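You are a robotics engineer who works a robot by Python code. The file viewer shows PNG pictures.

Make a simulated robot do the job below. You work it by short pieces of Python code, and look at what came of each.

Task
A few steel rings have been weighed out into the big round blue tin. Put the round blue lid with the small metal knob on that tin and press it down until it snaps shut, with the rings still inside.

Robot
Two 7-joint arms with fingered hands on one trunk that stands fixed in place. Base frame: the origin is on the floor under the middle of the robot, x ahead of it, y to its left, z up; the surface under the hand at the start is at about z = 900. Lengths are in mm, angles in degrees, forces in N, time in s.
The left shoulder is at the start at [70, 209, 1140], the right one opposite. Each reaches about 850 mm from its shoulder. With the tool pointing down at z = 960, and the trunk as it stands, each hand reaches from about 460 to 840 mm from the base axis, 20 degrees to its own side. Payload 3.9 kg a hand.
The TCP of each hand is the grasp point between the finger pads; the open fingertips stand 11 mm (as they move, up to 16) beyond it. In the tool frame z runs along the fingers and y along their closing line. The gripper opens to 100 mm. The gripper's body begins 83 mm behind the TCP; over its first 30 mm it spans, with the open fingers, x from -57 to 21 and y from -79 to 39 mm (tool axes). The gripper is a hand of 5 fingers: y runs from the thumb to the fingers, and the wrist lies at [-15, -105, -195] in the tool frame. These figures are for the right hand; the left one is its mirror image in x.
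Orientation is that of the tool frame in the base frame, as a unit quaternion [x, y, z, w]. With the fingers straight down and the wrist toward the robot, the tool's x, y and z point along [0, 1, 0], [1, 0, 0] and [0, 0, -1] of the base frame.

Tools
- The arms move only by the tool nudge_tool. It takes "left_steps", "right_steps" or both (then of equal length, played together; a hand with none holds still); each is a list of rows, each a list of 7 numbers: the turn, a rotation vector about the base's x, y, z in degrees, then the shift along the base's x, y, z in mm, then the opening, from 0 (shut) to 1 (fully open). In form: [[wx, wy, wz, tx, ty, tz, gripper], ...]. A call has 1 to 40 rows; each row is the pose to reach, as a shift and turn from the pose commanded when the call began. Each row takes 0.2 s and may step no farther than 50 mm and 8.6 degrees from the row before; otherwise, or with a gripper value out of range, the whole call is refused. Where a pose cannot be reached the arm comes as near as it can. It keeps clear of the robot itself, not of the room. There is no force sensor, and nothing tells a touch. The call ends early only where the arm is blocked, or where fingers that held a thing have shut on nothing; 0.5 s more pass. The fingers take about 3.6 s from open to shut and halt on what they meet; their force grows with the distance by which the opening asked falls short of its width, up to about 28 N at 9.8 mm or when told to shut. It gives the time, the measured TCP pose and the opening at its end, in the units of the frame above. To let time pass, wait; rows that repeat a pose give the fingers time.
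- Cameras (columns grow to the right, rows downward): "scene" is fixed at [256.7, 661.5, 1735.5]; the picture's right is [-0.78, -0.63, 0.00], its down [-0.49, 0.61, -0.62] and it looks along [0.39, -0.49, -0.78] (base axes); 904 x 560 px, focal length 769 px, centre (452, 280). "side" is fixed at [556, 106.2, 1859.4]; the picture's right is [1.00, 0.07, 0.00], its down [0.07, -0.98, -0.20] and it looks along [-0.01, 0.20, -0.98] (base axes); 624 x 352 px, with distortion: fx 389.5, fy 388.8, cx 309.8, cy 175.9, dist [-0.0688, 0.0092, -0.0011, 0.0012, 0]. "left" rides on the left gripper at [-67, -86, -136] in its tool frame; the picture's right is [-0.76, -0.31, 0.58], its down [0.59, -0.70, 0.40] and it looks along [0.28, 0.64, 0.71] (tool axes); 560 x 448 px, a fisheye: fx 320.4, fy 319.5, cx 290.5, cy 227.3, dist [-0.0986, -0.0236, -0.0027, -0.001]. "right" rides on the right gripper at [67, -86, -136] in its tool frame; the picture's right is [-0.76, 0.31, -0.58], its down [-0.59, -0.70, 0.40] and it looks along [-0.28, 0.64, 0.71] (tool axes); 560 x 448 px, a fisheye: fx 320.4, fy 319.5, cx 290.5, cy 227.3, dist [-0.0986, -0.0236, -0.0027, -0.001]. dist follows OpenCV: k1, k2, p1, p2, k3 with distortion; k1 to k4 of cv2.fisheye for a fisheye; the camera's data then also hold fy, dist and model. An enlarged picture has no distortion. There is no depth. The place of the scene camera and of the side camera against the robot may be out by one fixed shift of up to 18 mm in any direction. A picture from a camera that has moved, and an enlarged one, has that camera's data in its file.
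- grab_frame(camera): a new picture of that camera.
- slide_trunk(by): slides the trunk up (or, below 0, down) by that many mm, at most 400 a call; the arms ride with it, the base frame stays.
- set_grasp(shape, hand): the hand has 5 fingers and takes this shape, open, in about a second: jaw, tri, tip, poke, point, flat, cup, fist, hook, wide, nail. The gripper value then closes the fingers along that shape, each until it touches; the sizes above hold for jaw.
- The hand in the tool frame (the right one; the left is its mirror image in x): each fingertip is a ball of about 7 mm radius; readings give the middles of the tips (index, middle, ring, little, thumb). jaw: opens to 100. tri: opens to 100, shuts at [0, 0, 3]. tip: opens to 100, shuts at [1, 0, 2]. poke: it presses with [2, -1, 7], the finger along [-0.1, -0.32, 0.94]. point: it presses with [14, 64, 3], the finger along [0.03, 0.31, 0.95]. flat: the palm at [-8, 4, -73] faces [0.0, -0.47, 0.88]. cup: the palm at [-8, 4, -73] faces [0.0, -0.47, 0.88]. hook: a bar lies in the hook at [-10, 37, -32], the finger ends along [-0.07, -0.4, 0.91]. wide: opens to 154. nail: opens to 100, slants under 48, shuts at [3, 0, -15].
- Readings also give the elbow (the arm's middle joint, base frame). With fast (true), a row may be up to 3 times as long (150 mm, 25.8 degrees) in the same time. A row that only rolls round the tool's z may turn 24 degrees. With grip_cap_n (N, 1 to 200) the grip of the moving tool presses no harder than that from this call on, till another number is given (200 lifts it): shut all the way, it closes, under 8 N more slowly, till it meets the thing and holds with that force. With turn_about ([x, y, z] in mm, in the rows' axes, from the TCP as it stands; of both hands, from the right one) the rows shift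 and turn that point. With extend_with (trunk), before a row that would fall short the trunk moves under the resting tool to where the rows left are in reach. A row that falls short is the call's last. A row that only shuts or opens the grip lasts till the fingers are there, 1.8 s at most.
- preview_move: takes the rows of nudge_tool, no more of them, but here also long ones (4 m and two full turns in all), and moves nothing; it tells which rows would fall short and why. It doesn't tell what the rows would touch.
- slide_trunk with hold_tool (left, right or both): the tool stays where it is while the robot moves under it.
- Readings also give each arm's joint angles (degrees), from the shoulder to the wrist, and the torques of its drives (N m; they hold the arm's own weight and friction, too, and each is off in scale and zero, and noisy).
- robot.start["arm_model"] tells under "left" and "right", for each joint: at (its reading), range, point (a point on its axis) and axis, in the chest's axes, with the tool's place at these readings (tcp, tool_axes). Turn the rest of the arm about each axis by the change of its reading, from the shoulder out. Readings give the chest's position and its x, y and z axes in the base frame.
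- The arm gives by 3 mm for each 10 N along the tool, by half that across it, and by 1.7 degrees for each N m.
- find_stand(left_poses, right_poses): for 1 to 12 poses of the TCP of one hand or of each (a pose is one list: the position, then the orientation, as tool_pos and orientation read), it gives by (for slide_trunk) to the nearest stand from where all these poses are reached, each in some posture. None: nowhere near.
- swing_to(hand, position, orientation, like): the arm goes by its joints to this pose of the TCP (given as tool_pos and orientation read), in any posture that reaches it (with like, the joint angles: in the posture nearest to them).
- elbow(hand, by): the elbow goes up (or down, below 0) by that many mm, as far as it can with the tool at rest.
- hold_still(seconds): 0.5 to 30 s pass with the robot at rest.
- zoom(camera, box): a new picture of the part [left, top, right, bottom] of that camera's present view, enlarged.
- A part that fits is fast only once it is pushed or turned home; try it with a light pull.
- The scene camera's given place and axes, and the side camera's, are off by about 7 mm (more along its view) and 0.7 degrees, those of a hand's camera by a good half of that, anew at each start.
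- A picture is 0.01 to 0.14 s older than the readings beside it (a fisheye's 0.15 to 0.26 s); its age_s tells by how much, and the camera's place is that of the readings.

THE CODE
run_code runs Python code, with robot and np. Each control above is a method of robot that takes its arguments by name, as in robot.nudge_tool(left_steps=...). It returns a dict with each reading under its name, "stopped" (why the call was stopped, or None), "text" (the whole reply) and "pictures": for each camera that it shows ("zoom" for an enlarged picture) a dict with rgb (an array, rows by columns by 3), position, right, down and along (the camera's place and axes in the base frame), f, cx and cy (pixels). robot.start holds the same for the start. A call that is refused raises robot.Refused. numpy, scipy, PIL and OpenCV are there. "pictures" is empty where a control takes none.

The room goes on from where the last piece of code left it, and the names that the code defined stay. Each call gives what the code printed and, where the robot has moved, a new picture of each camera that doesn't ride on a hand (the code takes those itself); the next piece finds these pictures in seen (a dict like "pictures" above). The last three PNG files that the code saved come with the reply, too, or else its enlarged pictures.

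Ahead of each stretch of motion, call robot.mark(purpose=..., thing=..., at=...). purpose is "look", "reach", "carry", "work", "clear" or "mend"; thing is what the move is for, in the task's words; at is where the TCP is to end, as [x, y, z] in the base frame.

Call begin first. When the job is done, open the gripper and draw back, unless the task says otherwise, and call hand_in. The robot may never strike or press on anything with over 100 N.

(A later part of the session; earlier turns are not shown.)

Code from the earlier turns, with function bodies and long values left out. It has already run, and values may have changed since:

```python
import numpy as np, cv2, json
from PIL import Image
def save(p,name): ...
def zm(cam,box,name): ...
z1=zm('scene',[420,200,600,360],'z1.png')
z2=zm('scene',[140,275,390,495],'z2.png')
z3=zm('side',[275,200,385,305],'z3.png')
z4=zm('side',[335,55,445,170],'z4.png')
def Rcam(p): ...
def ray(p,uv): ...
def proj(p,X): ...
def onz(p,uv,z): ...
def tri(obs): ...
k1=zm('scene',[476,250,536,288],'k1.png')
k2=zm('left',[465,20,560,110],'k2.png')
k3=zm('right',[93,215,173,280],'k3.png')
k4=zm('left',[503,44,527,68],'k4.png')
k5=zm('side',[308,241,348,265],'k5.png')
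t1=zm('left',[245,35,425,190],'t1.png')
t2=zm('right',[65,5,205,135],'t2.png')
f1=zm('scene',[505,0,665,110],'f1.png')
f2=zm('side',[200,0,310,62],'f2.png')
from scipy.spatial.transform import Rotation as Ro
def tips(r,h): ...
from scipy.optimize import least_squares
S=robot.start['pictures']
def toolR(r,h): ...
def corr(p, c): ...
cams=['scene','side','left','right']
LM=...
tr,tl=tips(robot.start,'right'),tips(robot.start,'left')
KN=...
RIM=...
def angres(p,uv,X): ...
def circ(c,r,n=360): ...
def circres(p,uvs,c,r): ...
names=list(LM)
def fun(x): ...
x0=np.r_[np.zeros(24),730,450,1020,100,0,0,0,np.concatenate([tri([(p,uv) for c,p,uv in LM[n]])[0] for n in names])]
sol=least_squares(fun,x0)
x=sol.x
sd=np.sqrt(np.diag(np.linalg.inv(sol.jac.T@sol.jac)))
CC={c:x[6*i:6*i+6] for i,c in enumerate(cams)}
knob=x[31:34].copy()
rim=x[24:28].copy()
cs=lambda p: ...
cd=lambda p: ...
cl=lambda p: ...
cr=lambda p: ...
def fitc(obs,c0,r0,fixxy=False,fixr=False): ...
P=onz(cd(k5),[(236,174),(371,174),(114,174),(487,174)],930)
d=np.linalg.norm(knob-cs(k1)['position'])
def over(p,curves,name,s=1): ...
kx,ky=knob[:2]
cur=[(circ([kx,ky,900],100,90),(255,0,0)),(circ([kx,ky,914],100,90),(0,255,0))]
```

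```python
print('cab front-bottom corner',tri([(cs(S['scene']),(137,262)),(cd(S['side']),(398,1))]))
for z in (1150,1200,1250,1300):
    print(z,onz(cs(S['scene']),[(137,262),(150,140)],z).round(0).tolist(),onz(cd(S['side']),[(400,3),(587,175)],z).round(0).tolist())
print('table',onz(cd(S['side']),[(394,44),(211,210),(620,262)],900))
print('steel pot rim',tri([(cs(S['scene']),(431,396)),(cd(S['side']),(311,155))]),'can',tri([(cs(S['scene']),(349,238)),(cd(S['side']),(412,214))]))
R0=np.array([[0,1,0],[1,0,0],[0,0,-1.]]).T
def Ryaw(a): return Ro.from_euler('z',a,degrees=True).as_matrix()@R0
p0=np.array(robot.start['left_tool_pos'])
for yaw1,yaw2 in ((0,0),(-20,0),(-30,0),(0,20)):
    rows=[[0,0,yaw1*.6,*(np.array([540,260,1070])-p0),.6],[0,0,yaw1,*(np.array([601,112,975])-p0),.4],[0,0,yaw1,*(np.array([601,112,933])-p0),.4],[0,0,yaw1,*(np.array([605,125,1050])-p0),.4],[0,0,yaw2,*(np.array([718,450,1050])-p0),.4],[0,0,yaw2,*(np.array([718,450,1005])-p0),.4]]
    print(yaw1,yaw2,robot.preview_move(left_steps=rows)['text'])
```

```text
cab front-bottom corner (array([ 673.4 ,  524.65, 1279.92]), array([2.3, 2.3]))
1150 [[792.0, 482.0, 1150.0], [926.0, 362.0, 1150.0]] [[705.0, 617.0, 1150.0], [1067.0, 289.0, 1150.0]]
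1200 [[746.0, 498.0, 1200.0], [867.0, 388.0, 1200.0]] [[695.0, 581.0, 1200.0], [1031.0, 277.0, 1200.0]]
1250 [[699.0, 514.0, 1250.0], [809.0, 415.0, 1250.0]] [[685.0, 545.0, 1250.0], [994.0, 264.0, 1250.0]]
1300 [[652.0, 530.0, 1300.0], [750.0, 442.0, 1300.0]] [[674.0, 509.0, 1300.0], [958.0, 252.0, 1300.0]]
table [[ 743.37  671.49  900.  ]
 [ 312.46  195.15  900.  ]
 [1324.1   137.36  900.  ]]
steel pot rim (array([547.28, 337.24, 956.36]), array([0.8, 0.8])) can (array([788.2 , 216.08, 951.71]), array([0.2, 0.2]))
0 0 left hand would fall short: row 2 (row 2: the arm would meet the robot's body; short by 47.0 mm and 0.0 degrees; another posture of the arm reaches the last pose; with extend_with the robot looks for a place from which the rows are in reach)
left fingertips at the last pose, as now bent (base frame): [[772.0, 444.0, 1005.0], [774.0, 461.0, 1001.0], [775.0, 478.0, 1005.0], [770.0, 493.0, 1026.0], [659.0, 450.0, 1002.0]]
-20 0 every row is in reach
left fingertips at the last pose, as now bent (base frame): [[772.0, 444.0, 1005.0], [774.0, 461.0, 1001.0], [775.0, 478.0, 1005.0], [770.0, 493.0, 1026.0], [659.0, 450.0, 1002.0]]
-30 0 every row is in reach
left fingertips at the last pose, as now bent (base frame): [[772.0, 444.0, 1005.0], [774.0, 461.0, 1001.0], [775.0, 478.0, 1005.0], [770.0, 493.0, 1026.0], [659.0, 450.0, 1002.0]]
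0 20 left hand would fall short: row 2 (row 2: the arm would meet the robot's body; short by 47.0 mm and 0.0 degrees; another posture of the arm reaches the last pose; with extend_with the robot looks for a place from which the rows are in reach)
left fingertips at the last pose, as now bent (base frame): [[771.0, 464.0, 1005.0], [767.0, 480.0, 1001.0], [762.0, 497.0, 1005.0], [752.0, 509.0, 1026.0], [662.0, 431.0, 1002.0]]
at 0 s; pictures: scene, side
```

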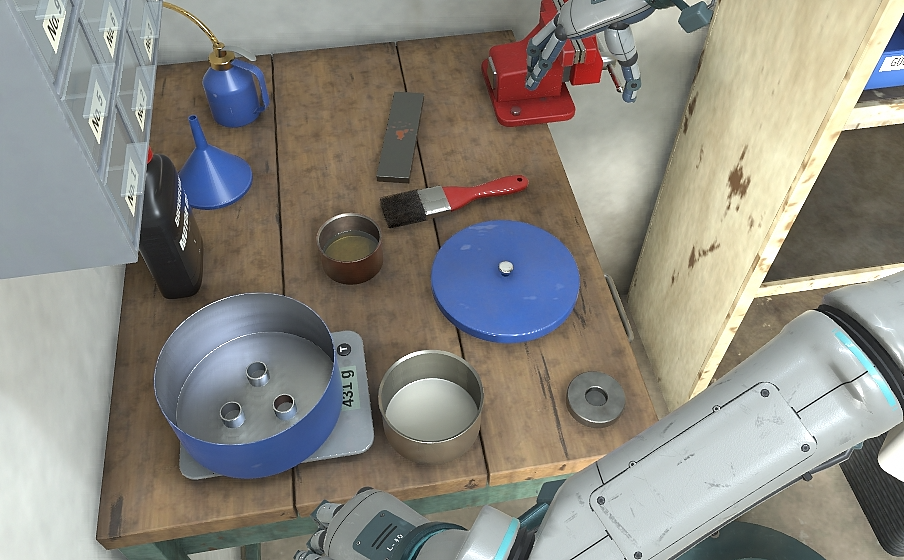

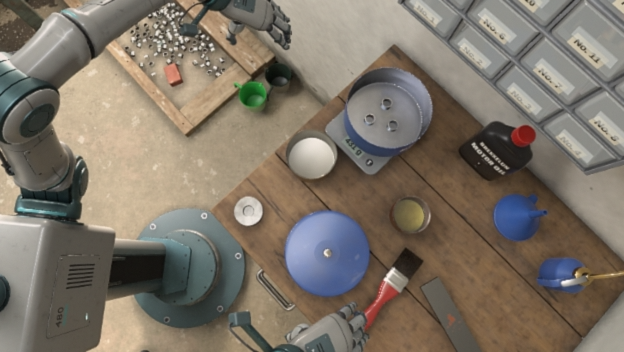

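```python
from scipy.spatial.transform import Slerp
from scipy.special import comb
cmd={'p':p0.copy(),'R':R0.copy(),'g':1.0}
def bez(P,n=400):
    P=np.array(P,float);k=len(P)-1;t=np.linspace(0,1,n)[:,None]
    return sum(comb(k,i)*t**i*(1-t)**(k-i)*P[i] for i in range(k+1))
def mkrows(ctrl,R,g,n,rot=(0,1),ease=True):
    C=bez([cmd['p']]+list(ctrl)); s=np.r_[0,np.cumsum(np.linalg.norm(np.diff(C,axis=0),axis=1))]
    u=np.arange(1,n+1)/n; e=(1-np.cos(np.pi*u))/2 if ease else u
    P=np.c_[[np.interp(e*s[-1],s,C[:,i]) for i in range(3)]].T
    rv=Ro.from_matrix(R@cmd['R'].T).as_rotvec(degrees=True)
    er=np.clip((e-rot[0])/(rot[1]-rot[0]),0,1)
    return [[*map(float,rv*a),*map(float,p-cmd['p']),float(cmd['g']+(g-cmd['g'])*b)] for a,p,b in zip(er,P,u)]
def show(r):
    for k in ('stopped','time','left_tool_pos','left_orientation','left_grip_width','left_fingertips','left_joint angles','left_joint torques','left_elbow','chest position'): print(k,r.get(k))
LOG=[]
def play(rows,**kw):
    r=robot.nudge_tool(left_steps=rows,**kw); l=rows[-1]
    cmd['p']=cmd['p']+np.array(l[3:6]); cmd['R']=Ro.from_rotvec(l[:3],degrees=True).as_matrix()@cmd['R']; cmd['g']=l[6]
    LOG.append((dict(cmd),r)); show(r); print('cmd',cmd['p'],'err',np.array(r['left_tool_pos'])-cmd['p'],'rot err',Ro.from_matrix(toolR(r,'left')@cmd['R'].T).as_rotvec(degrees=True)); return r
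Rg=Ryaw(-28)
pre=np.array([601,114.3,957])-2.0*Rg[:,0]
rows=mkrows([[500,330,1090],[pre[0],pre[1]+5,1040],pre],Rg,0.40,19)
pv=robot.preview_move(left_steps=rows)['text'];print(pv)
if 'every row is in reach' in pv:
    robot.mark(purpose='reach',thing='round blue lid with the small metal knob',at=[float(pre[0]),float(pre[1]),934.0])
    r=robot.set_grasp(shape='tri',hand='left'); show(r)
    r=play(rows); print(r['pictures'].keys())
```

```text
every row is in reach
left fingertips at the last pose, as now bent (base frame): [[645.0, 82.0, 957.0], [654.0, 96.0, 953.0], [663.0, 110.0, 957.0], [666.0, 126.0, 978.0], [548.0, 140.0, 954.0]]
stopped None
time 0.9
left_tool_pos [424.3, 537.3, 1097.0]
left_orientation [0.707, 0.707, 0.0, 0.0]
left_grip_width 99.8
left_fingertips [[-7.7, 54.6, -0.1], [9.8, 56.7, 3.9], [23.4, -15.8, -34.7], [34.7, -14.0, -43.2], [0.1, -58.1, 3.3]]
left_joint angles [161.7, 6.8, -59.2, 99.6, -143.1, 65.1, 77.1]
left_joint torques [8.94, -8.44, -1.58, -8.59, 0.39, 0.17, -0.01]
left_elbow [171.5, 264.6, 1405.8]
chest position [-0.4, -0.1, 1139.9]
stopped None
time 5.2
left_tool_pos [599.4, 112.7, 954.9]
left_orientation [0.856, 0.517, -0.001, -0.001]
left_grip_width 41.5
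left_fingertips [[-8.1, 29.4, 3.2], [9.5, 26.8, 3.6], [23.8, -16.9, -41.6], [34.5, -15.9, -48.5], [0.6, -28.2, 3.6]]
left_joint angles [146.8, -9.8, -1.5, 100.9, -120.0, 27.0, 94.3]
left_joint torques [15.11, 2.18, -0.87, -7.58, 0.13, 0.0, -0.08]
left_elbow [248.4, 160.6, 1361.5]
chest position [-0.4, -0.0, 1139.6]
cmd [600.06 112.53 957.  ] err [-0.66  0.17 -2.1 ] rot err [0.04 0.16 0.26]
dict_keys([])
at 5 s; pictures: scene, side
```

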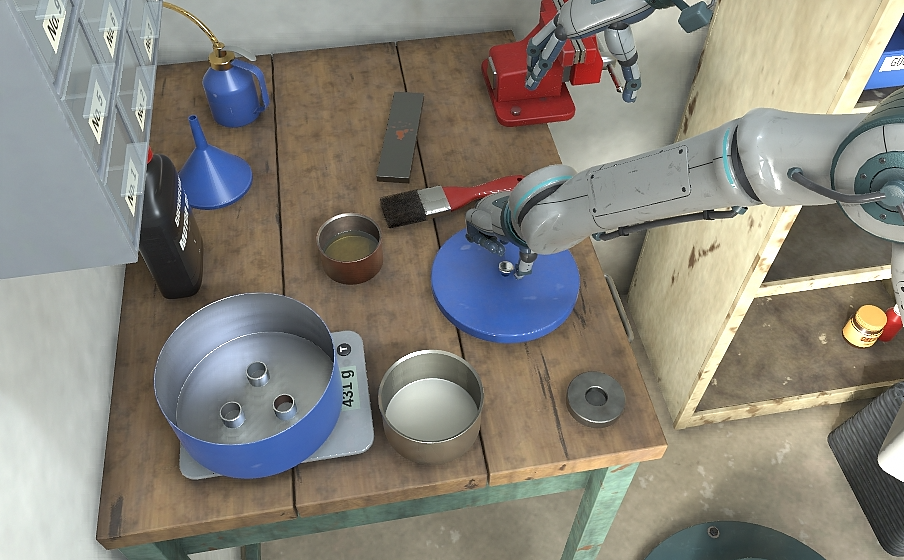

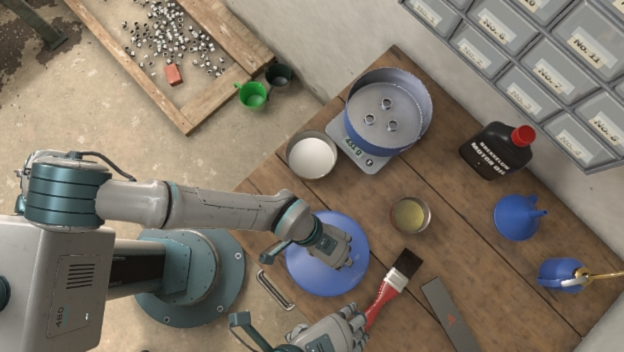

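```python
r1=r
g1=zm('scene',[466,232,546,284],'g1.png'); g2=zm('left',[220,220,380,380],'g2.png'); g3=zm('right',[85,195,185,285],'g3.png')
T1=tips(r1,'left'); print(T1)
def ball(p,X,rad=7):
    v=X-p['position'];v/=np.linalg.norm(v);e1=np.cross(v,[0,0,1.]);e1/=np.linalg.norm(e1);e2=np.cross(v,e1);a=np.linspace(0,2*np.pi,30)[:,None]
    return np.vstack([X,X+rad*(np.cos(a)*e1+np.sin(a)*e2)])
for p,n,s in ((cs(g1),'g1.png',1),(cl(g2),'g2.png',1.6),(cr(g3),'g3.png',1.6)):
    over(p,[(ball(p,T1[i]),(255,255,0)) for i in (0,1,4)]+[(circ(knob,7.8,40),(255,0,0))],n,s)
```

```text
g1.png {'position': array([ 256.7,  661.5, 1735.5]), 'right': array([-0.78, -0.63,  0.  ]), 'down': array([-0.49,  0.61, -0.62]), 'along': array([ 0.39, -0.49, -0.78]), 'f': 8284.7, 'cx': -129.5, 'cy': 516.9, 'age_s': 0.087} (560, 904, 3)
g2.png {'position': array([ 491.8,   94. , 1089.8]), 'right': array([-0.63, -0.52, -0.58]), 'down': array([-0.35,  0.85, -0.4 ]), 'along': array([ 0.7 , -0.05, -0.72]), 'f': 963.2, 'cx': 244.2, 'cy': 22.5, 'age_s': 0.177} (560, 560, 3)
g3.png {'position': array([ 489.2,   20.8, 1294.3]), 'right': array([ 0.61, -0.54,  0.58]), 'down': array([-0.36, -0.84, -0.4 ]), 'along': array([ 0.7 ,  0.03, -0.71]), 'f': 1182.1, 'cx': 969.0, 'cy': 218.6, 'age_s': 0.237} (560, 560, 3)
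[[ 621.64   91.85  951.62]
 [ 627.53  108.64  951.22]
 [ 595.63  141.6   996.53]
 [ 601.52  150.6  1003.42]
 [ 574.71  126.36  951.38]]
at 5 s; pictures: g1.png, g2.png, g3.png
```

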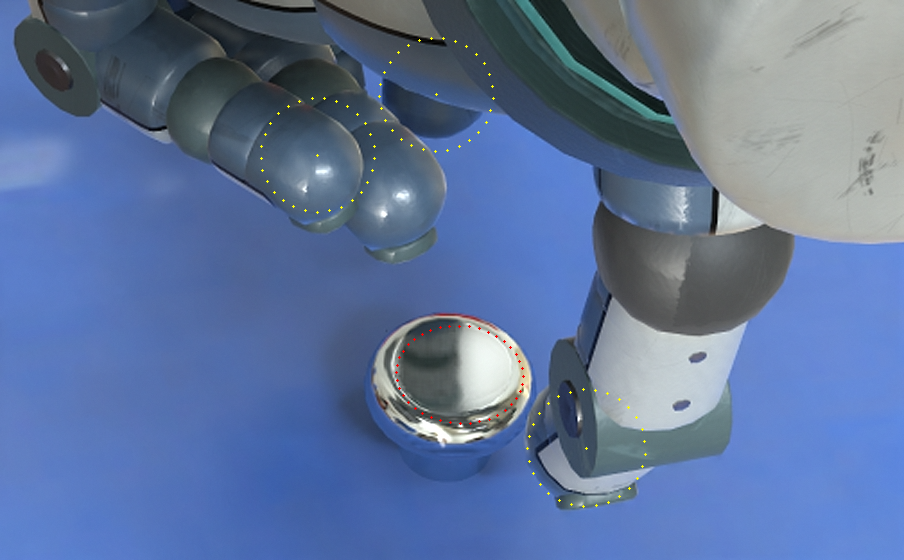

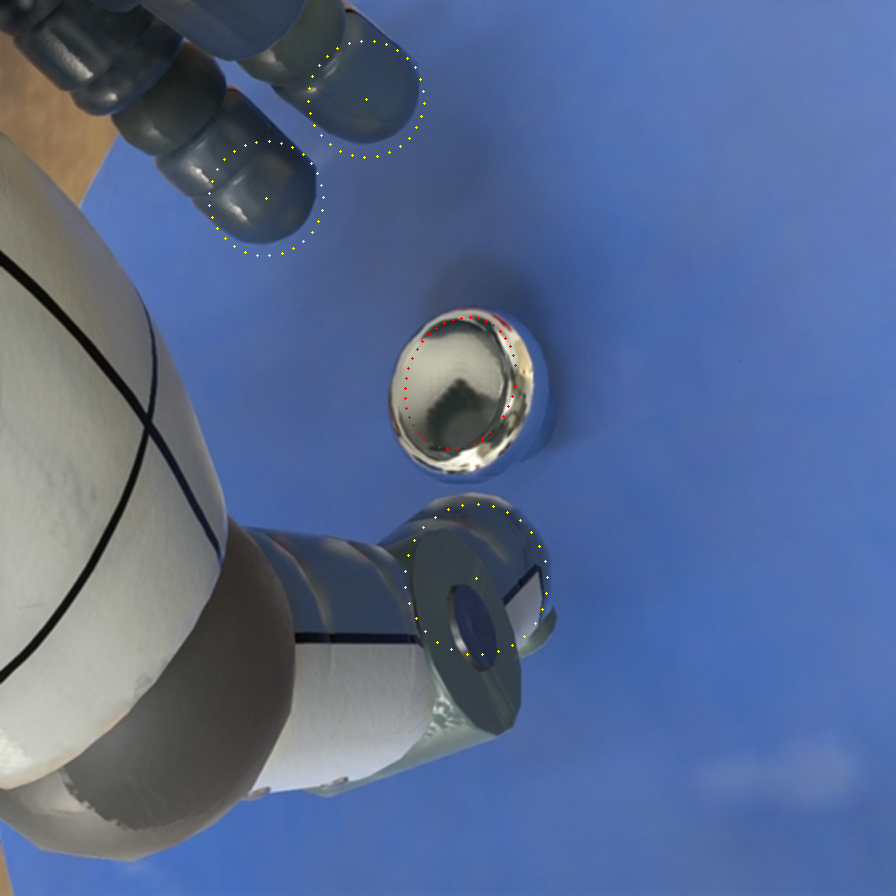

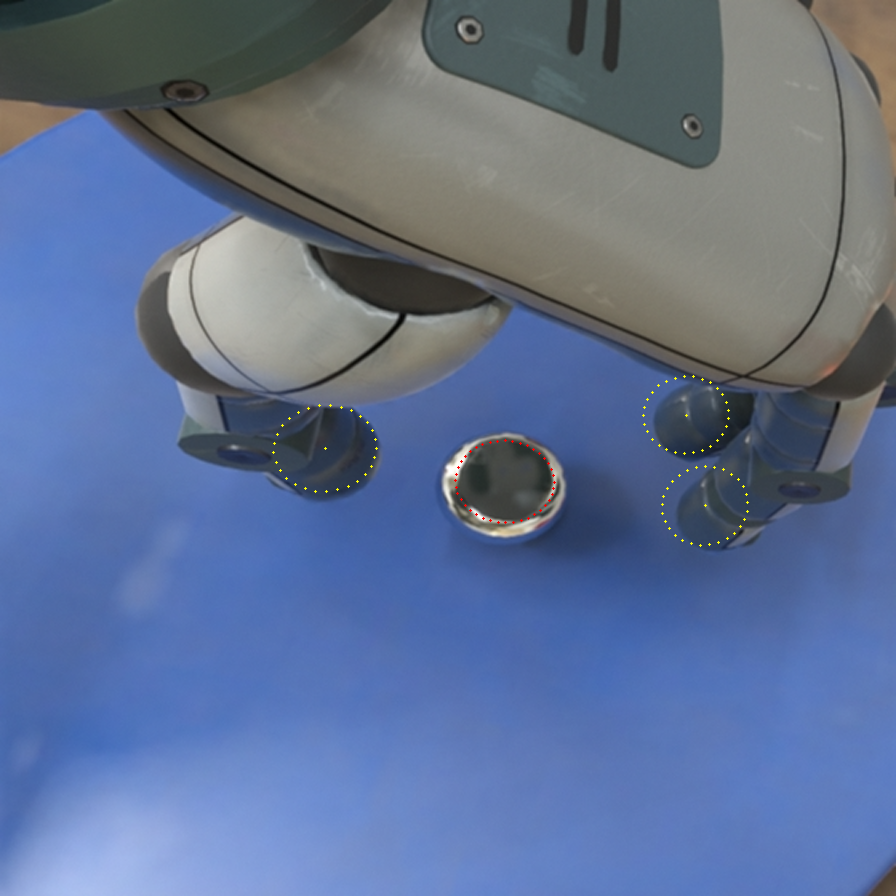

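```python
tg=np.array([599.6,114.4,932.6]); err=np.array(r1['left_tool_pos'])-cmd['p']
robot.mark(purpose='reach',thing='round blue lid with the small metal knob',at=tg.tolist())
rows=mkrows([tg-err],Rg,0.32,4)
rows+=[rows[-1][:6]+[0.0]]
r2=play(rows)
g1=zm('scene',[466,242,546,294],'g1.png'); g2=zm('left',[220,220,380,380],'g2.png'); g3=zm('right',[85,195,185,285],'g3.png')
```

```text
stopped None
time 7.8
left_tool_pos [598.9, 114.3, 935.8]
left_orientation [0.856, 0.517, 0.0, 0.0]
left_grip_width 10.2
left_fingertips [[-8.8, 10.3, 3.3], [9.2, 13.7, 3.4], [23.1, -18.1, -46.9], [31.9, -17.5, -56.1], [-0.2, -14.5, 2.1]]
left_joint angles [144.3, -7.4, -0.1, 101.0, -116.8, 23.4, 90.7]
left_joint torques [13.15, 1.14, -0.45, -6.71, -0.12, -0.12, -0.12]
left_elbow [261.9, 171.4, 1350.9]
chest position [-0.9, -0.3, 1139.6]
cmd [600.26 114.23 934.7 ] err [-1.36  0.07  1.1 ] rot err [0.   0.   0.26]
g1.png {'position': array([ 256.7,  661.5, 1735.5]), 'right': array([-0.78, -0.63,  0.  ]), 'down': array([-0.49,  0.61, -0.62]), 'along': array([ 0.39, -0.49, -0.78]), 'f': 8284.7, 'cx': -129.5, 'cy': 409.2, 'age_s': 0.069} (560, 904, 3)
g2.png {'position': array([ 491.7,   96. , 1069.8]), 'right': array([-0.62, -0.53, -0.58]), 'down': array([-0.35,  0.85, -0.4 ]), 'along': array([ 0.7 , -0.05, -0.71]), 'f': 963.2, 'cx': 244.2, 'cy': 22.5, 'age_s': 0.16} (560, 560, 3)
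g3.png {'position': array([ 488.6,   20.5, 1294.5]), 'right': array([ 0.61, -0.54,  0.58]), 'down': array([-0.36, -0.84, -0.4 ]), 'along': array([ 0.7 ,  0.03, -0.71]), 'f': 1182.1, 'cx': 969.0, 'cy': 218.6, 'age_s': 0.252} (560, 560, 3)
at 8 s; pictures: scene, side, g1.png, g2.png, g3.png
```

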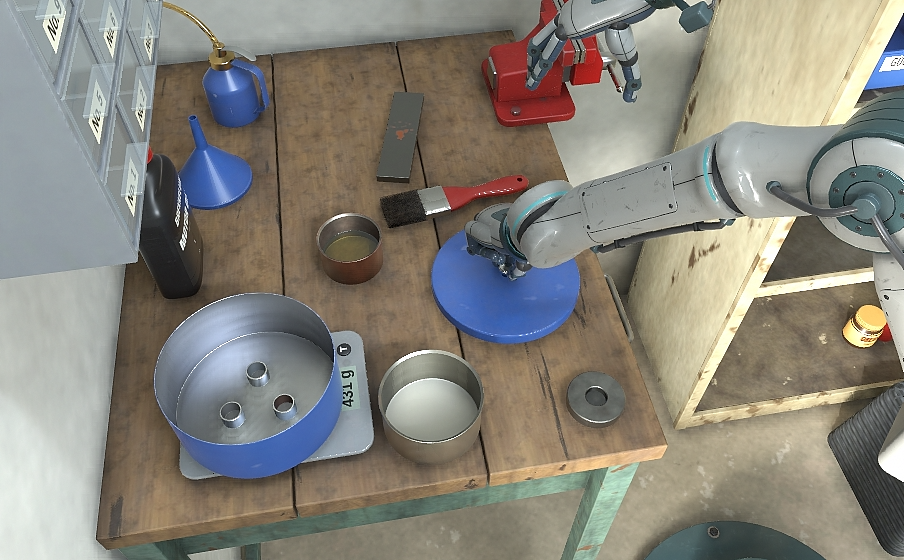

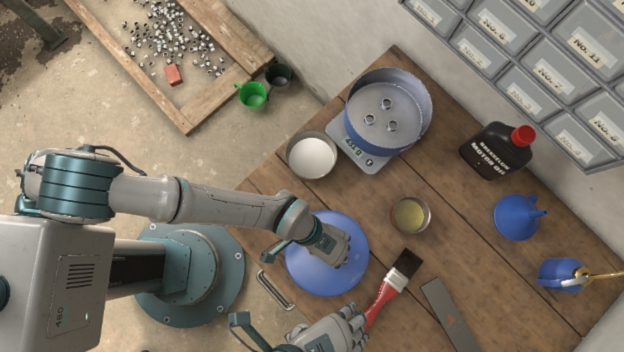

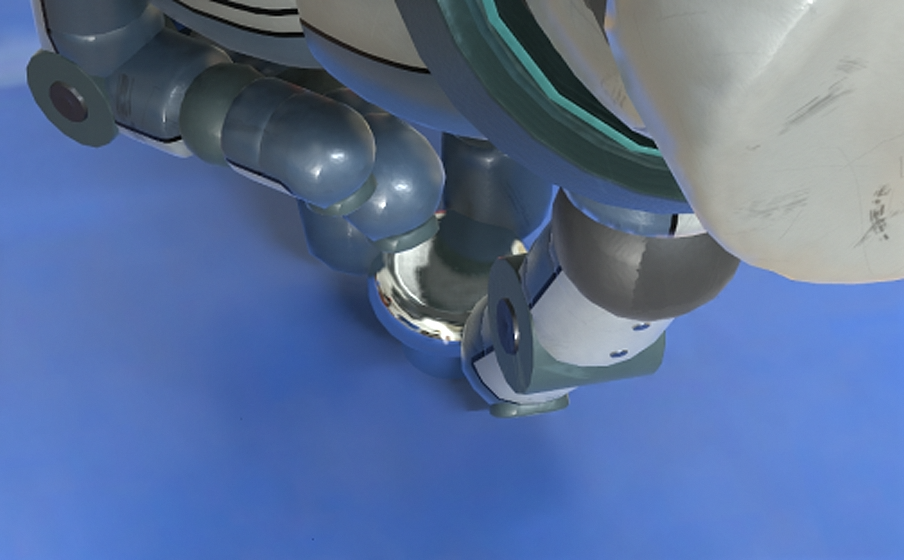

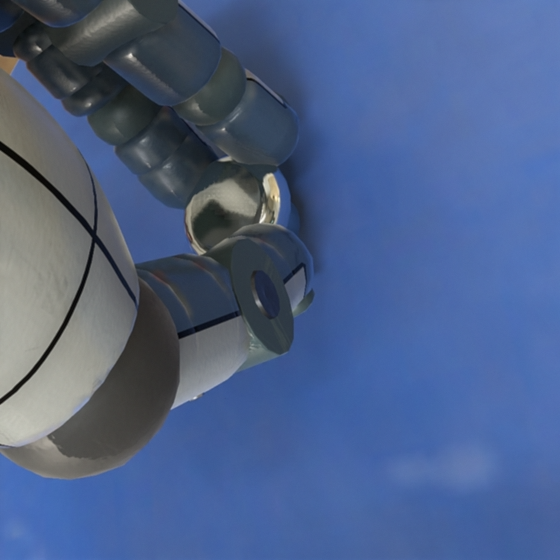

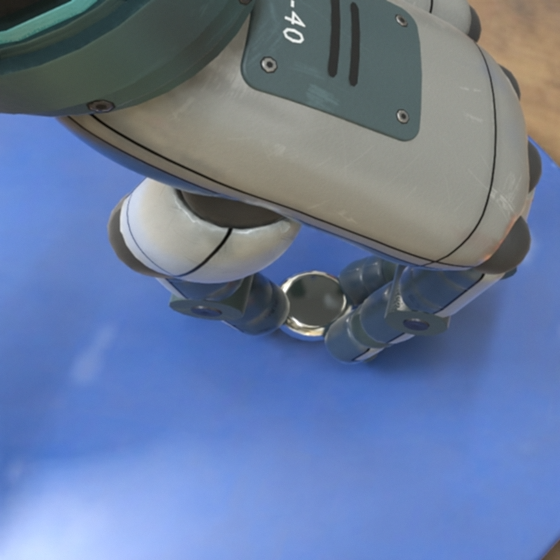

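```python
T2=tips(r2,'left'); print(T2)
print('knob',tri([(cl(g2),(228,208)),(cr(g3),(315,298)),(cs(g1),(456,268))]))
print('thumb',tri([(cl(g2),(268,272)),(cr(g3),(258,305)),(cs(g1),(526,350))]))
print('index',tri([(cl(g2),(263,130)),(cr(g3),(349,338))]))
g2=zm('left',[245,245,325,335],'g2.png'); g3=zm('right',[110,225,160,270],'g3.png')
for p,n,s in ((cl(g2),'g2.png',1.6),(cr(g3),'g3.png',1.6)):
    over(p,[(ball(p,T2[i]),(255,255,0)) for i in (0,1,4)]+[(circ(knob,7.8,40),(255,0,0))],n,s)
z1b=zm('scene',[420,200,600,360],'z1b.png')
```

```text
[[603.92 101.72 932.5 ]
 [615.31 116.07 932.4 ]
 [593.63 143.17 982.7 ]
 [598.26 150.68 991.9 ]
 [585.97 120.87 933.7 ]]
knob (array([600.58, 115.38, 934.71]), array([0.4, 0.4, 0.2]))
thumb (array([587.05, 119.83, 933.62]), array([0.3, 0.3, 0.2]))
index (array([602.79, 100.76, 934.83]), array([0.4, 0.4]))
g2.png {'position': array([ 491.7,   96. , 1069.8]), 'right': array([-0.62, -0.53, -0.58]), 'down': array([-0.35,  0.85, -0.4 ]), 'along': array([ 0.7 , -0.05, -0.71]), 'f': 1847.0, 'cx': 314.0, 'cy': -102.7, 'age_s': 0.16} (560, 560, 3)
g3.png {'position': array([ 488.6,   20.5, 1294.5]), 'right': array([ 0.61, -0.54,  0.58]), 'down': array([-0.36, -0.84, -0.4 ]), 'along': array([ 0.7 ,  0.03, -0.71]), 'f': 2089.1, 'cx': 1438.4, 'cy': 122.4, 'age_s': 0.252} (560, 560, 3)
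z1b.png {'position': array([ 256.7,  661.5, 1735.5]), 'right': array([-0.78, -0.63,  0.  ]), 'down': array([-0.49,  0.61, -0.62]), 'along': array([ 0.39, -0.49, -0.78]), 'f': 2692.5, 'cx': 249.0, 'cy': 280.0, 'age_s': 0.069} (560, 904, 3)
at 8 s; pictures: g2.png, g3.png, z1b.png
```

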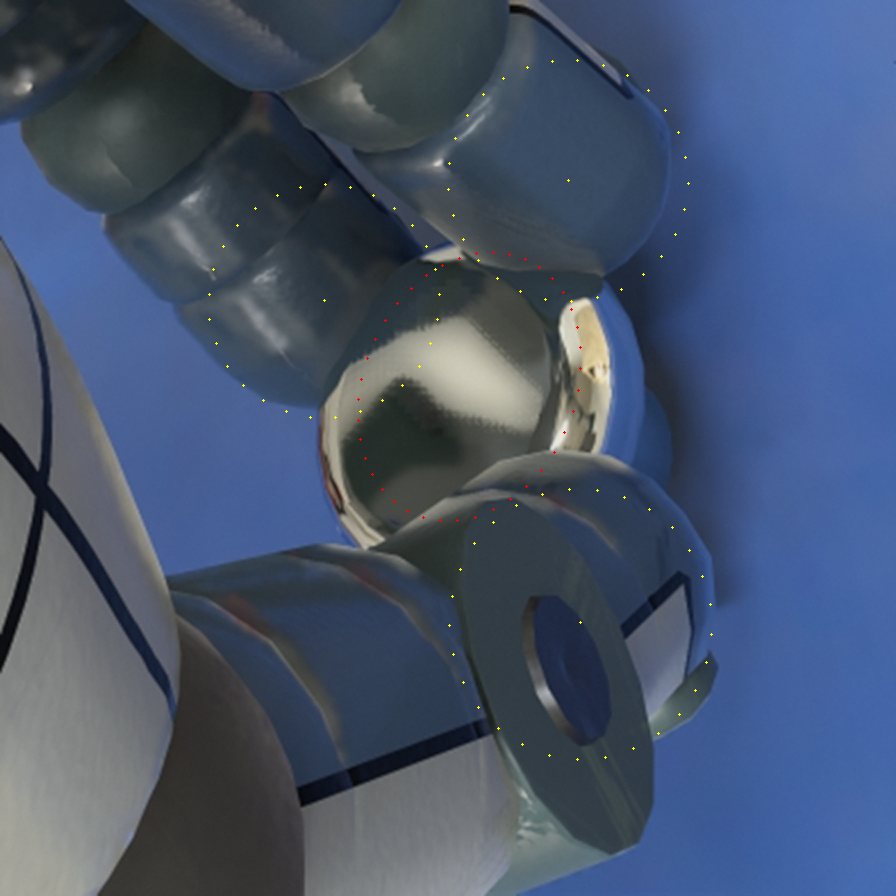

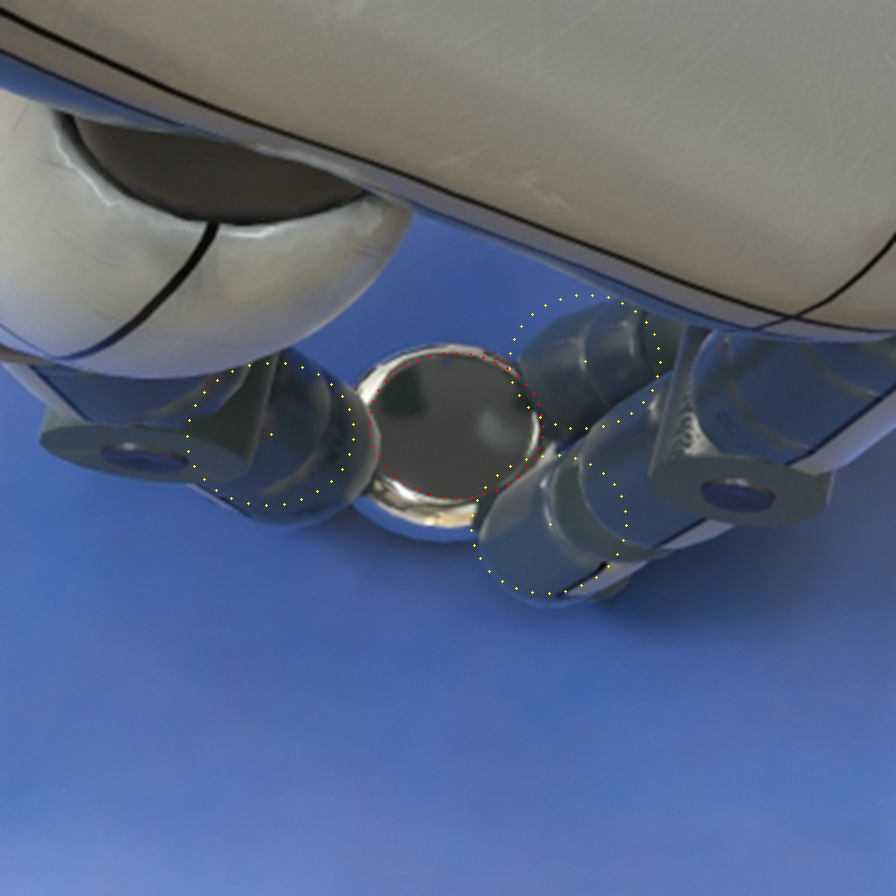

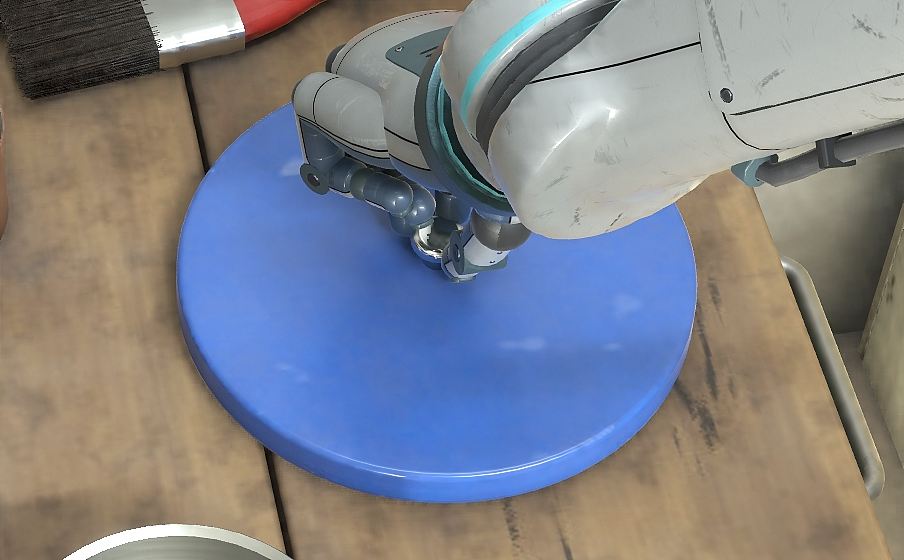

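```python
robot.mark(purpose='mend',thing='round blue lid with the small metal knob',at=[599.3,115.0,929.5])
rows=[[0,0,0,0,0,0,0.27],[0,0,0,-0.2,0.5,-2.5,0.27],[0,0,0,-0.3,0.8,-4,0.27],[0,0,0,-0.3,0.8,-4,0.0]]
r3=play(rows)
g1=zm('scene',[466,242,546,294],'g1.png');g2=zm('left',[235,235,335,335],'g2.png'); g3=zm('right',[110,225,160,270],'g3.png')
```

```text
stopped None
time 10.8
left_tool_pos [599.3, 115.5, 929.6]
left_orientation [0.856, 0.517, -0.001, 0.0]
left_grip_width 15.5
left_fingertips [[-9.5, 13.3, 2.8], [8.0, 12.0, 2.6], [22.8, -19.5, -48.1], [30.9, -17.8, -57.9], [-1.9, -13.1, 2.3]]
left_joint angles [143.7, -6.7, 0.2, 101.0, -116.2, 22.7, 89.8]
left_joint torques [15.55, 0.7, -0.51, -8.0, 0.05, 0.04, 0.01]
left_elbow [262.6, 175.9, 1349.6]
chest position [-0.2, -0.0, 1139.6]
cmd [599.96 115.03 930.7 ] err [-0.66  0.47 -1.1 ] rot err [-0.06  0.1   0.26]
g1.png {'position': array([ 256.7,  661.5, 1735.5]), 'right': array([-0.78, -0.63,  0.  ]), 'down': array([-0.49,  0.61, -0.62]), 'along': array([ 0.39, -0.49, -0.78]), 'f': 8284.7, 'cx': -129.5, 'cy': 409.2, 'age_s': 0.084} (560, 904, 3)
g2.png {'position': array([ 491.8,   98. , 1063.6]), 'right': array([-0.62, -0.53, -0.58]), 'down': array([-0.35,  0.85, -0.4 ]), 'along': array([ 0.7 , -0.05, -0.71]), 'f': 1664.4, 'cx': 311.4, 'cy': -40.2, 'age_s': 0.175} (560, 560, 3)
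g3.png {'position': array([ 489.3,   20.9, 1294.2]), 'right': array([ 0.61, -0.54,  0.58]), 'down': array([-0.36, -0.84, -0.4 ]), 'along': array([ 0.7 ,  0.03, -0.71]), 'f': 2089.1, 'cx': 1438.4, 'cy': 122.4, 'age_s': 0.234} (560, 560, 3)
at 11 s; pictures: scene, side, g1.png, g2.png, g3.png
```

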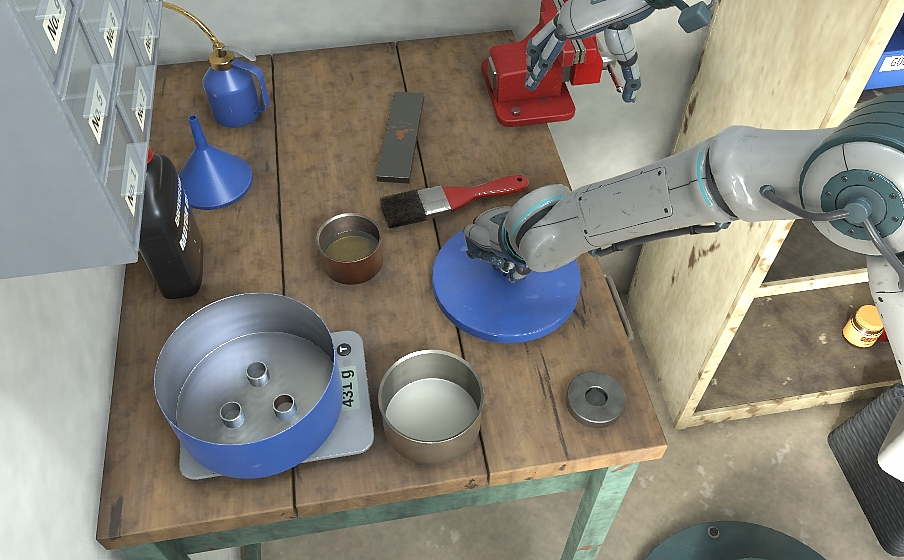

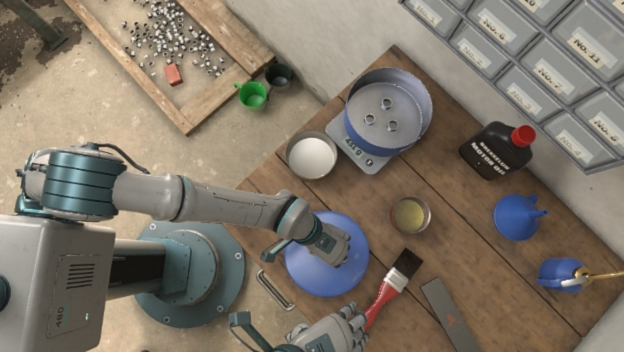

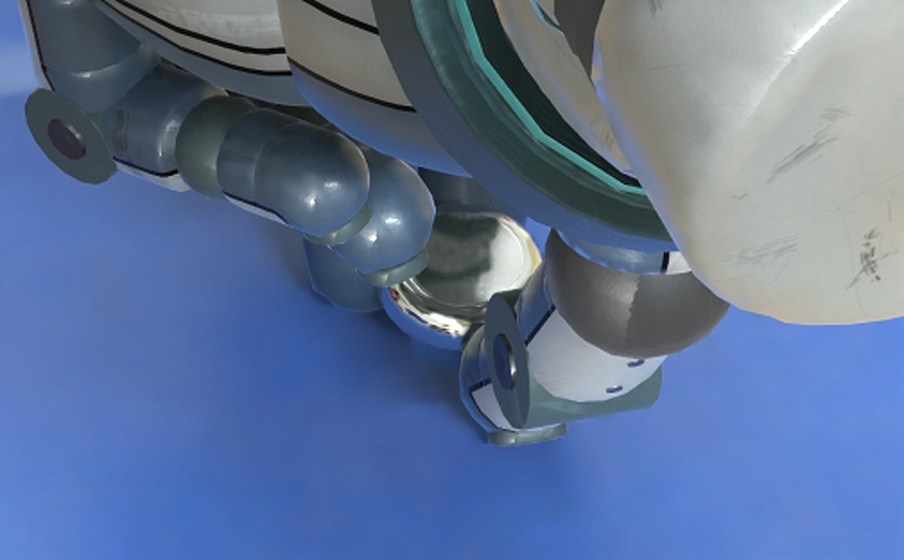

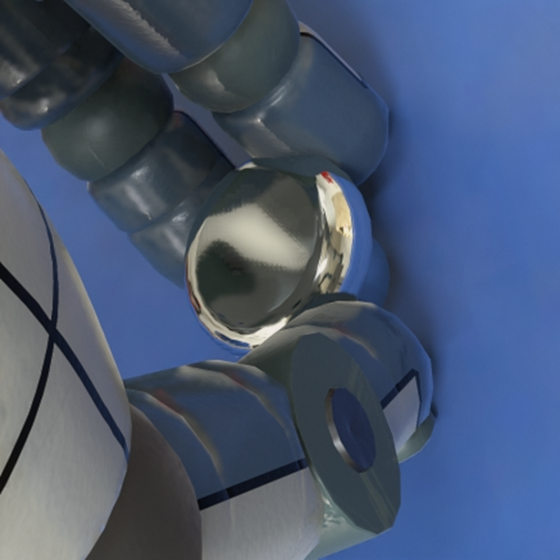

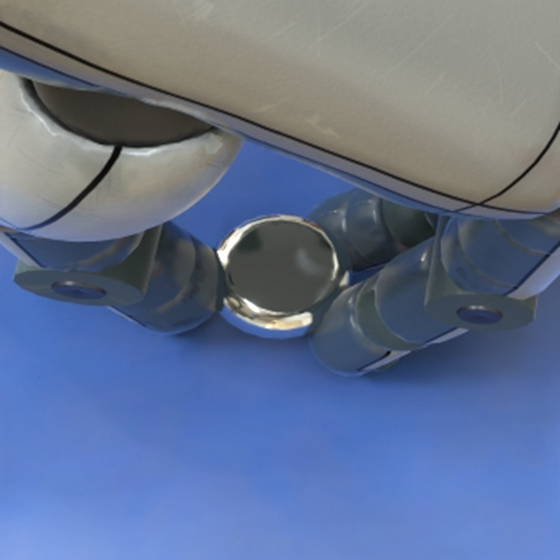

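```python
kn3,_=tri([(cl(g2),(258,250)),(cr(g3),(283,265)),(cs(g1),(468,264))]); print(kn3,_)
ktool=toolR(r3,'left').T@(kn3-np.array(r3['left_tool_pos'])); print('knob in tool',ktool)
Lref=robot.grab_frame(camera='left')['pictures']['left']; g2ref=g2
Rp=Ryaw(28)
end=np.array([rim[0],rim[1],1050.])-Rp@np.array([ktool[0],ktool[1],0])+np.array([0.6,-0.2,0])
s=cmd['p']
rows=mkrows([[s[0],s[1],1050],[s[0]+10,s[1]+40,1090],[end[0]-10,end[1]-30,1072],end],Rp,0.0,22,rot=(0.2,1))
for q in rows:
    P=s+np.array(q[3:6]); print(P.round(0),round(q[2]),'tin gap',round(np.linalg.norm(P[:2]-rim[:2])-198),round(P[2]-29-1003),'pot',round(np.linalg.norm(P[:2]-[547,337])-160),round(P[2]-29-957))
pv=robot.preview_move(left_steps=rows)['text'];print(pv)
```

```text
[599.64 115.09 935.86] [1.1 0.9 0.5]
knob in tool [-0.22  0.48 -6.26]
[600. 115. 933.] 0 tin gap 159 -99 pot 68 -53
[600. 115. 940.] 0 tin gap 159 -92 pot 68 -46
[600. 116. 951.] 0 tin gap 158 -81 pot 68 -35
[600. 117. 966.] 0 tin gap 157 -66 pot 67 -20
[602. 120. 984.] 0 tin gap 153 -48 pot 63 -2
[ 604.  128. 1005.] 0 tin gap 145 -27 pot 57 19
[ 609.  142. 1025.] 2 tin gap 130 -7 pot 44 39
[ 616.  163. 1041.] 6 tin gap 108 9 pot 27 55
[ 624.  189. 1053.] 11 tin gap 81 21 pot 7 67
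[ 634.  217. 1061.] 16 tin gap 51 29 pot -11 75
[ 644.  246. 1066.] 21 tin gap 20 34 pot -27 80
[ 655.  275. 1068.] 26 tin gap -11 36 pot -36 82
[ 665.  304. 1069.] 31 tin gap -42 37 pot -37 83
[ 675.  332. 1069.] 36 tin gap -71 37 pot -32 83
[ 685.  358. 1067.] 40 tin gap -99 35 pot -21 81
[ 693.  382. 1065.] 44 tin gap -124 33 pot -7 79
[ 700.  402. 1063.] 47 tin gap -146 31 pot 7 77
[ 707.  420. 1060.] 50 tin gap -164 28 pot 20 74
[ 712.  434. 1057.] 53 tin gap -179 25 pot 31 71
[ 715.  444. 1054.] 55 tin gap -190 22 pot 39 68
[ 717.  450. 1051.] 56 tin gap -196 19 pot 44 65
[ 718.  451. 1050.] 56 tin gap -198 18 pot 46 64
every row is in reach
left fingertips at the last pose, as now bent (base frame): [[733.0, 450.0, 1047.0], [724.0, 464.0, 1047.0], [689.0, 463.0, 1098.0], [686.0, 471.0, 1108.0], [706.0, 444.0, 1048.0]]
at 11 s; pictures: scene, side
```

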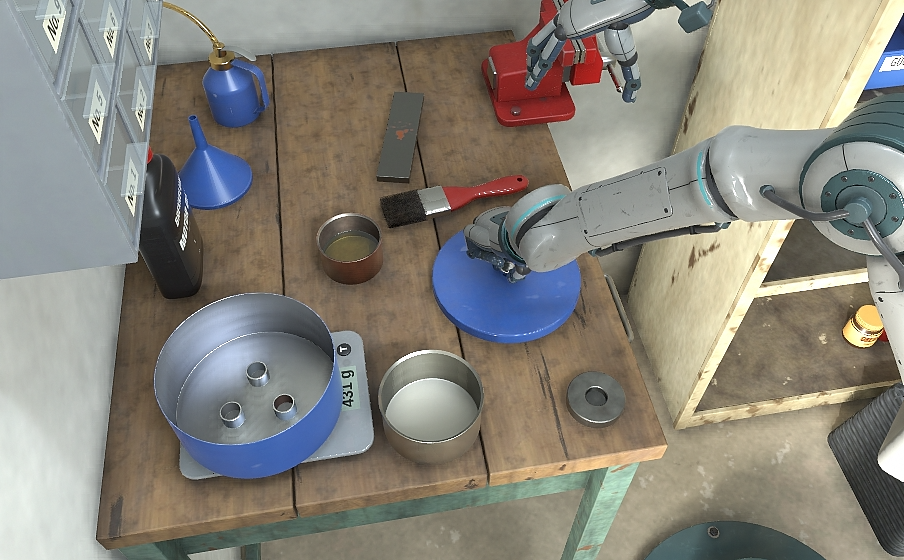

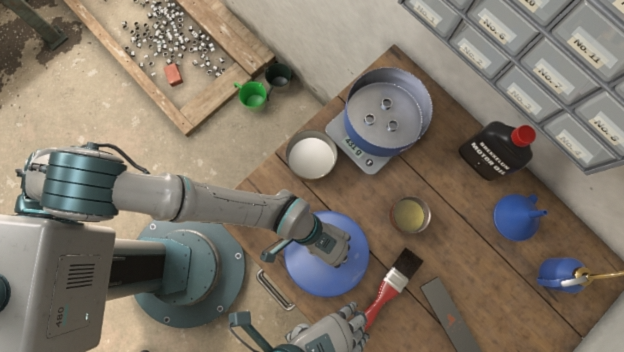

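```python
AM=robot.start['arm_model']['left']
def fk(q,chest=np.array([0,0,1140.])):
    R=np.eye(3);t=np.zeros(3);pts=[];axs=[]
    for i in range(7):
        a=np.array(AM['axis'][i]);p=np.array(AM['point'][i]); pts.append(R@p+t+chest);axs.append(R@a)
        Ri=Ro.from_rotvec(a/np.linalg.norm(a)*np.radians(q[i]-AM['at'][i])).as_matrix()
        t=t+R@(p-Ri@p);R=R@Ri
    return R@np.array(AM['tcp'])+t+chest,R@np.array(AM['tool_axes']).T,np.array(pts),np.array(axs)
print(fk(r3['left_joint angles'])[0])
rg=np.array(AM['range'])
def ik(P,R,q0):
    def f(q):
        p,Rr,_,_=fk(q); return np.r_[p-P,5*Ro.from_matrix(Rr@R.T).as_rotvec(degrees=True),0.05*(q-q0)]
    return least_squares(f,np.clip(q0,rg[:,0]+3,rg[:,1]-3),bounds=(rg[:,0]+2,rg[:,1]-2)).x
for yw in (0,10,18,28):
    rows=mkrows([[s[0],s[1],1050],[s[0]+10,s[1]+40,1090],[end[0]-10,end[1]-30,1072],end],Ryaw(yw),0.0,22,rot=(0.2,1))
    q=np.array(r3['left_joint angles'])
    for w in rows: q=ik(s+np.array(w[3:6]),Ro.from_rotvec(w[:3],degrees=True).as_matrix()@cmd['R'],q)
    pts=fk(q)[2]; print(yw,q.round(0),'elbow',pts[3].round(0),'wrist',pts[5].round(0),'to cabinet plane',((pts[5][:2]-[675,524])@[-.668,-.743]).round(0))
```

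```text
[599.36 115.42 930.66]
0 [ 119.   13.  -37.   39. -147.   63.  121.] elbow [ 323.  292. 1254.] wrist [ 613.  466. 1245.] to cabinet plane 84.0
10 [ 120.    8.  -42.   44. -145.   58.  132.] elbow [ 325.  269. 1263.] wrist [ 612.  448. 1245.] to cabinet plane 99.0
18 [ 120.    4.  -46.   47. -144.   56.  141.] elbow [ 328.  252. 1264.] wrist [ 613.  433. 1245.] to cabinet plane 109.0
28 [ 118.    0.  -51.   48. -144.   55.  154.] elbow [ 333.  233. 1258.] wrist [ 618.  415. 1245.] to cabinet plane 119.0
at 11 s; pictures: none, as the robot has not moved
```

```python
Rp=Ryaw(15)
end=np.array([rim[0],rim[1],1049.])-Rp@np.array([ktool[0],ktool[1],0])+np.array([0.6,-0.2,0])
rows=mkrows([[s[0],s[1],1050],[s[0]+10,s[1]+40,1090],[end[0]-10,end[1]-30,1070],end],Rp,0.0,22,rot=(0.2,1))
robot.mark(purpose='carry',thing='round blue lid with the small metal knob',at=[float(end[0]),float(end[1]),1022.0])
r4=play(rows)
h1=zm('scene',[130,250,390,495],'h1.png'); h2=zm('side',[335,50,450,170],'h2.png')
Rr=robot.grab_frame(camera='right')['pictures']['right']; Ll=robot.grab_frame(camera='left')['pictures']['left']
Image.fromarray(np.hstack([Lref['rgb'],Ll['rgb'],Rr['rgb']])).save('h3.png')
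```

```text
stopped None
time 15.7
left_tool_pos [718.3, 452.5, 1048.5]
left_orientation [0.609, 0.793, -0.001, 0.0]
left_grip_width 13.1
left_fingertips [[-9.0, 11.6, 2.3], [9.1, 13.7, 4.0], [22.5, -19.9, -54.9], [31.4, -16.7, -63.3], [1.3, -12.1, 1.1]]
left_joint angles [118.9, 4.5, -47.9, 46.5, -139.9, 58.1, 136.0]
left_joint torques [18.68, -2.67, -3.36, -8.08, 0.2, -0.54, -0.08]
left_elbow [331.5, 254.4, 1261.4]
chest position [-0.8, 0.1, 1138.7]
cmd [ 717.92  451.5  1049.  ] err [ 0.38  1.   -0.5 ] rot err [-0.09  0.07 -0.05]
h1.png {'position': array([ 256.7,  661.5, 1735.5]), 'right': array([-0.78, -0.63,  0.  ]), 'down': array([-0.49,  0.61, -0.62]), 'along': array([ 0.39, -0.49, -0.78]), 'f': 1758.4, 'cx': 890.9, 'cy': 68.6, 'age_s': 0.115} (560, 904, 3)
h2.png {'position': array([ 556. ,  106.2, 1859.4]), 'right': array([1.  , 0.07, 0.  ]), 'down': array([ 0.07, -0.98, -0.2 ]), 'along': array([-0.01,  0.2 , -0.98]), 'f': 1118.3, 'cx': 71.6, 'cy': 367.0, 'age_s': 0.079} (350, 624, 3)
at 16 s; pictures: scene, side, h1.png, h2.png, h3.png
```

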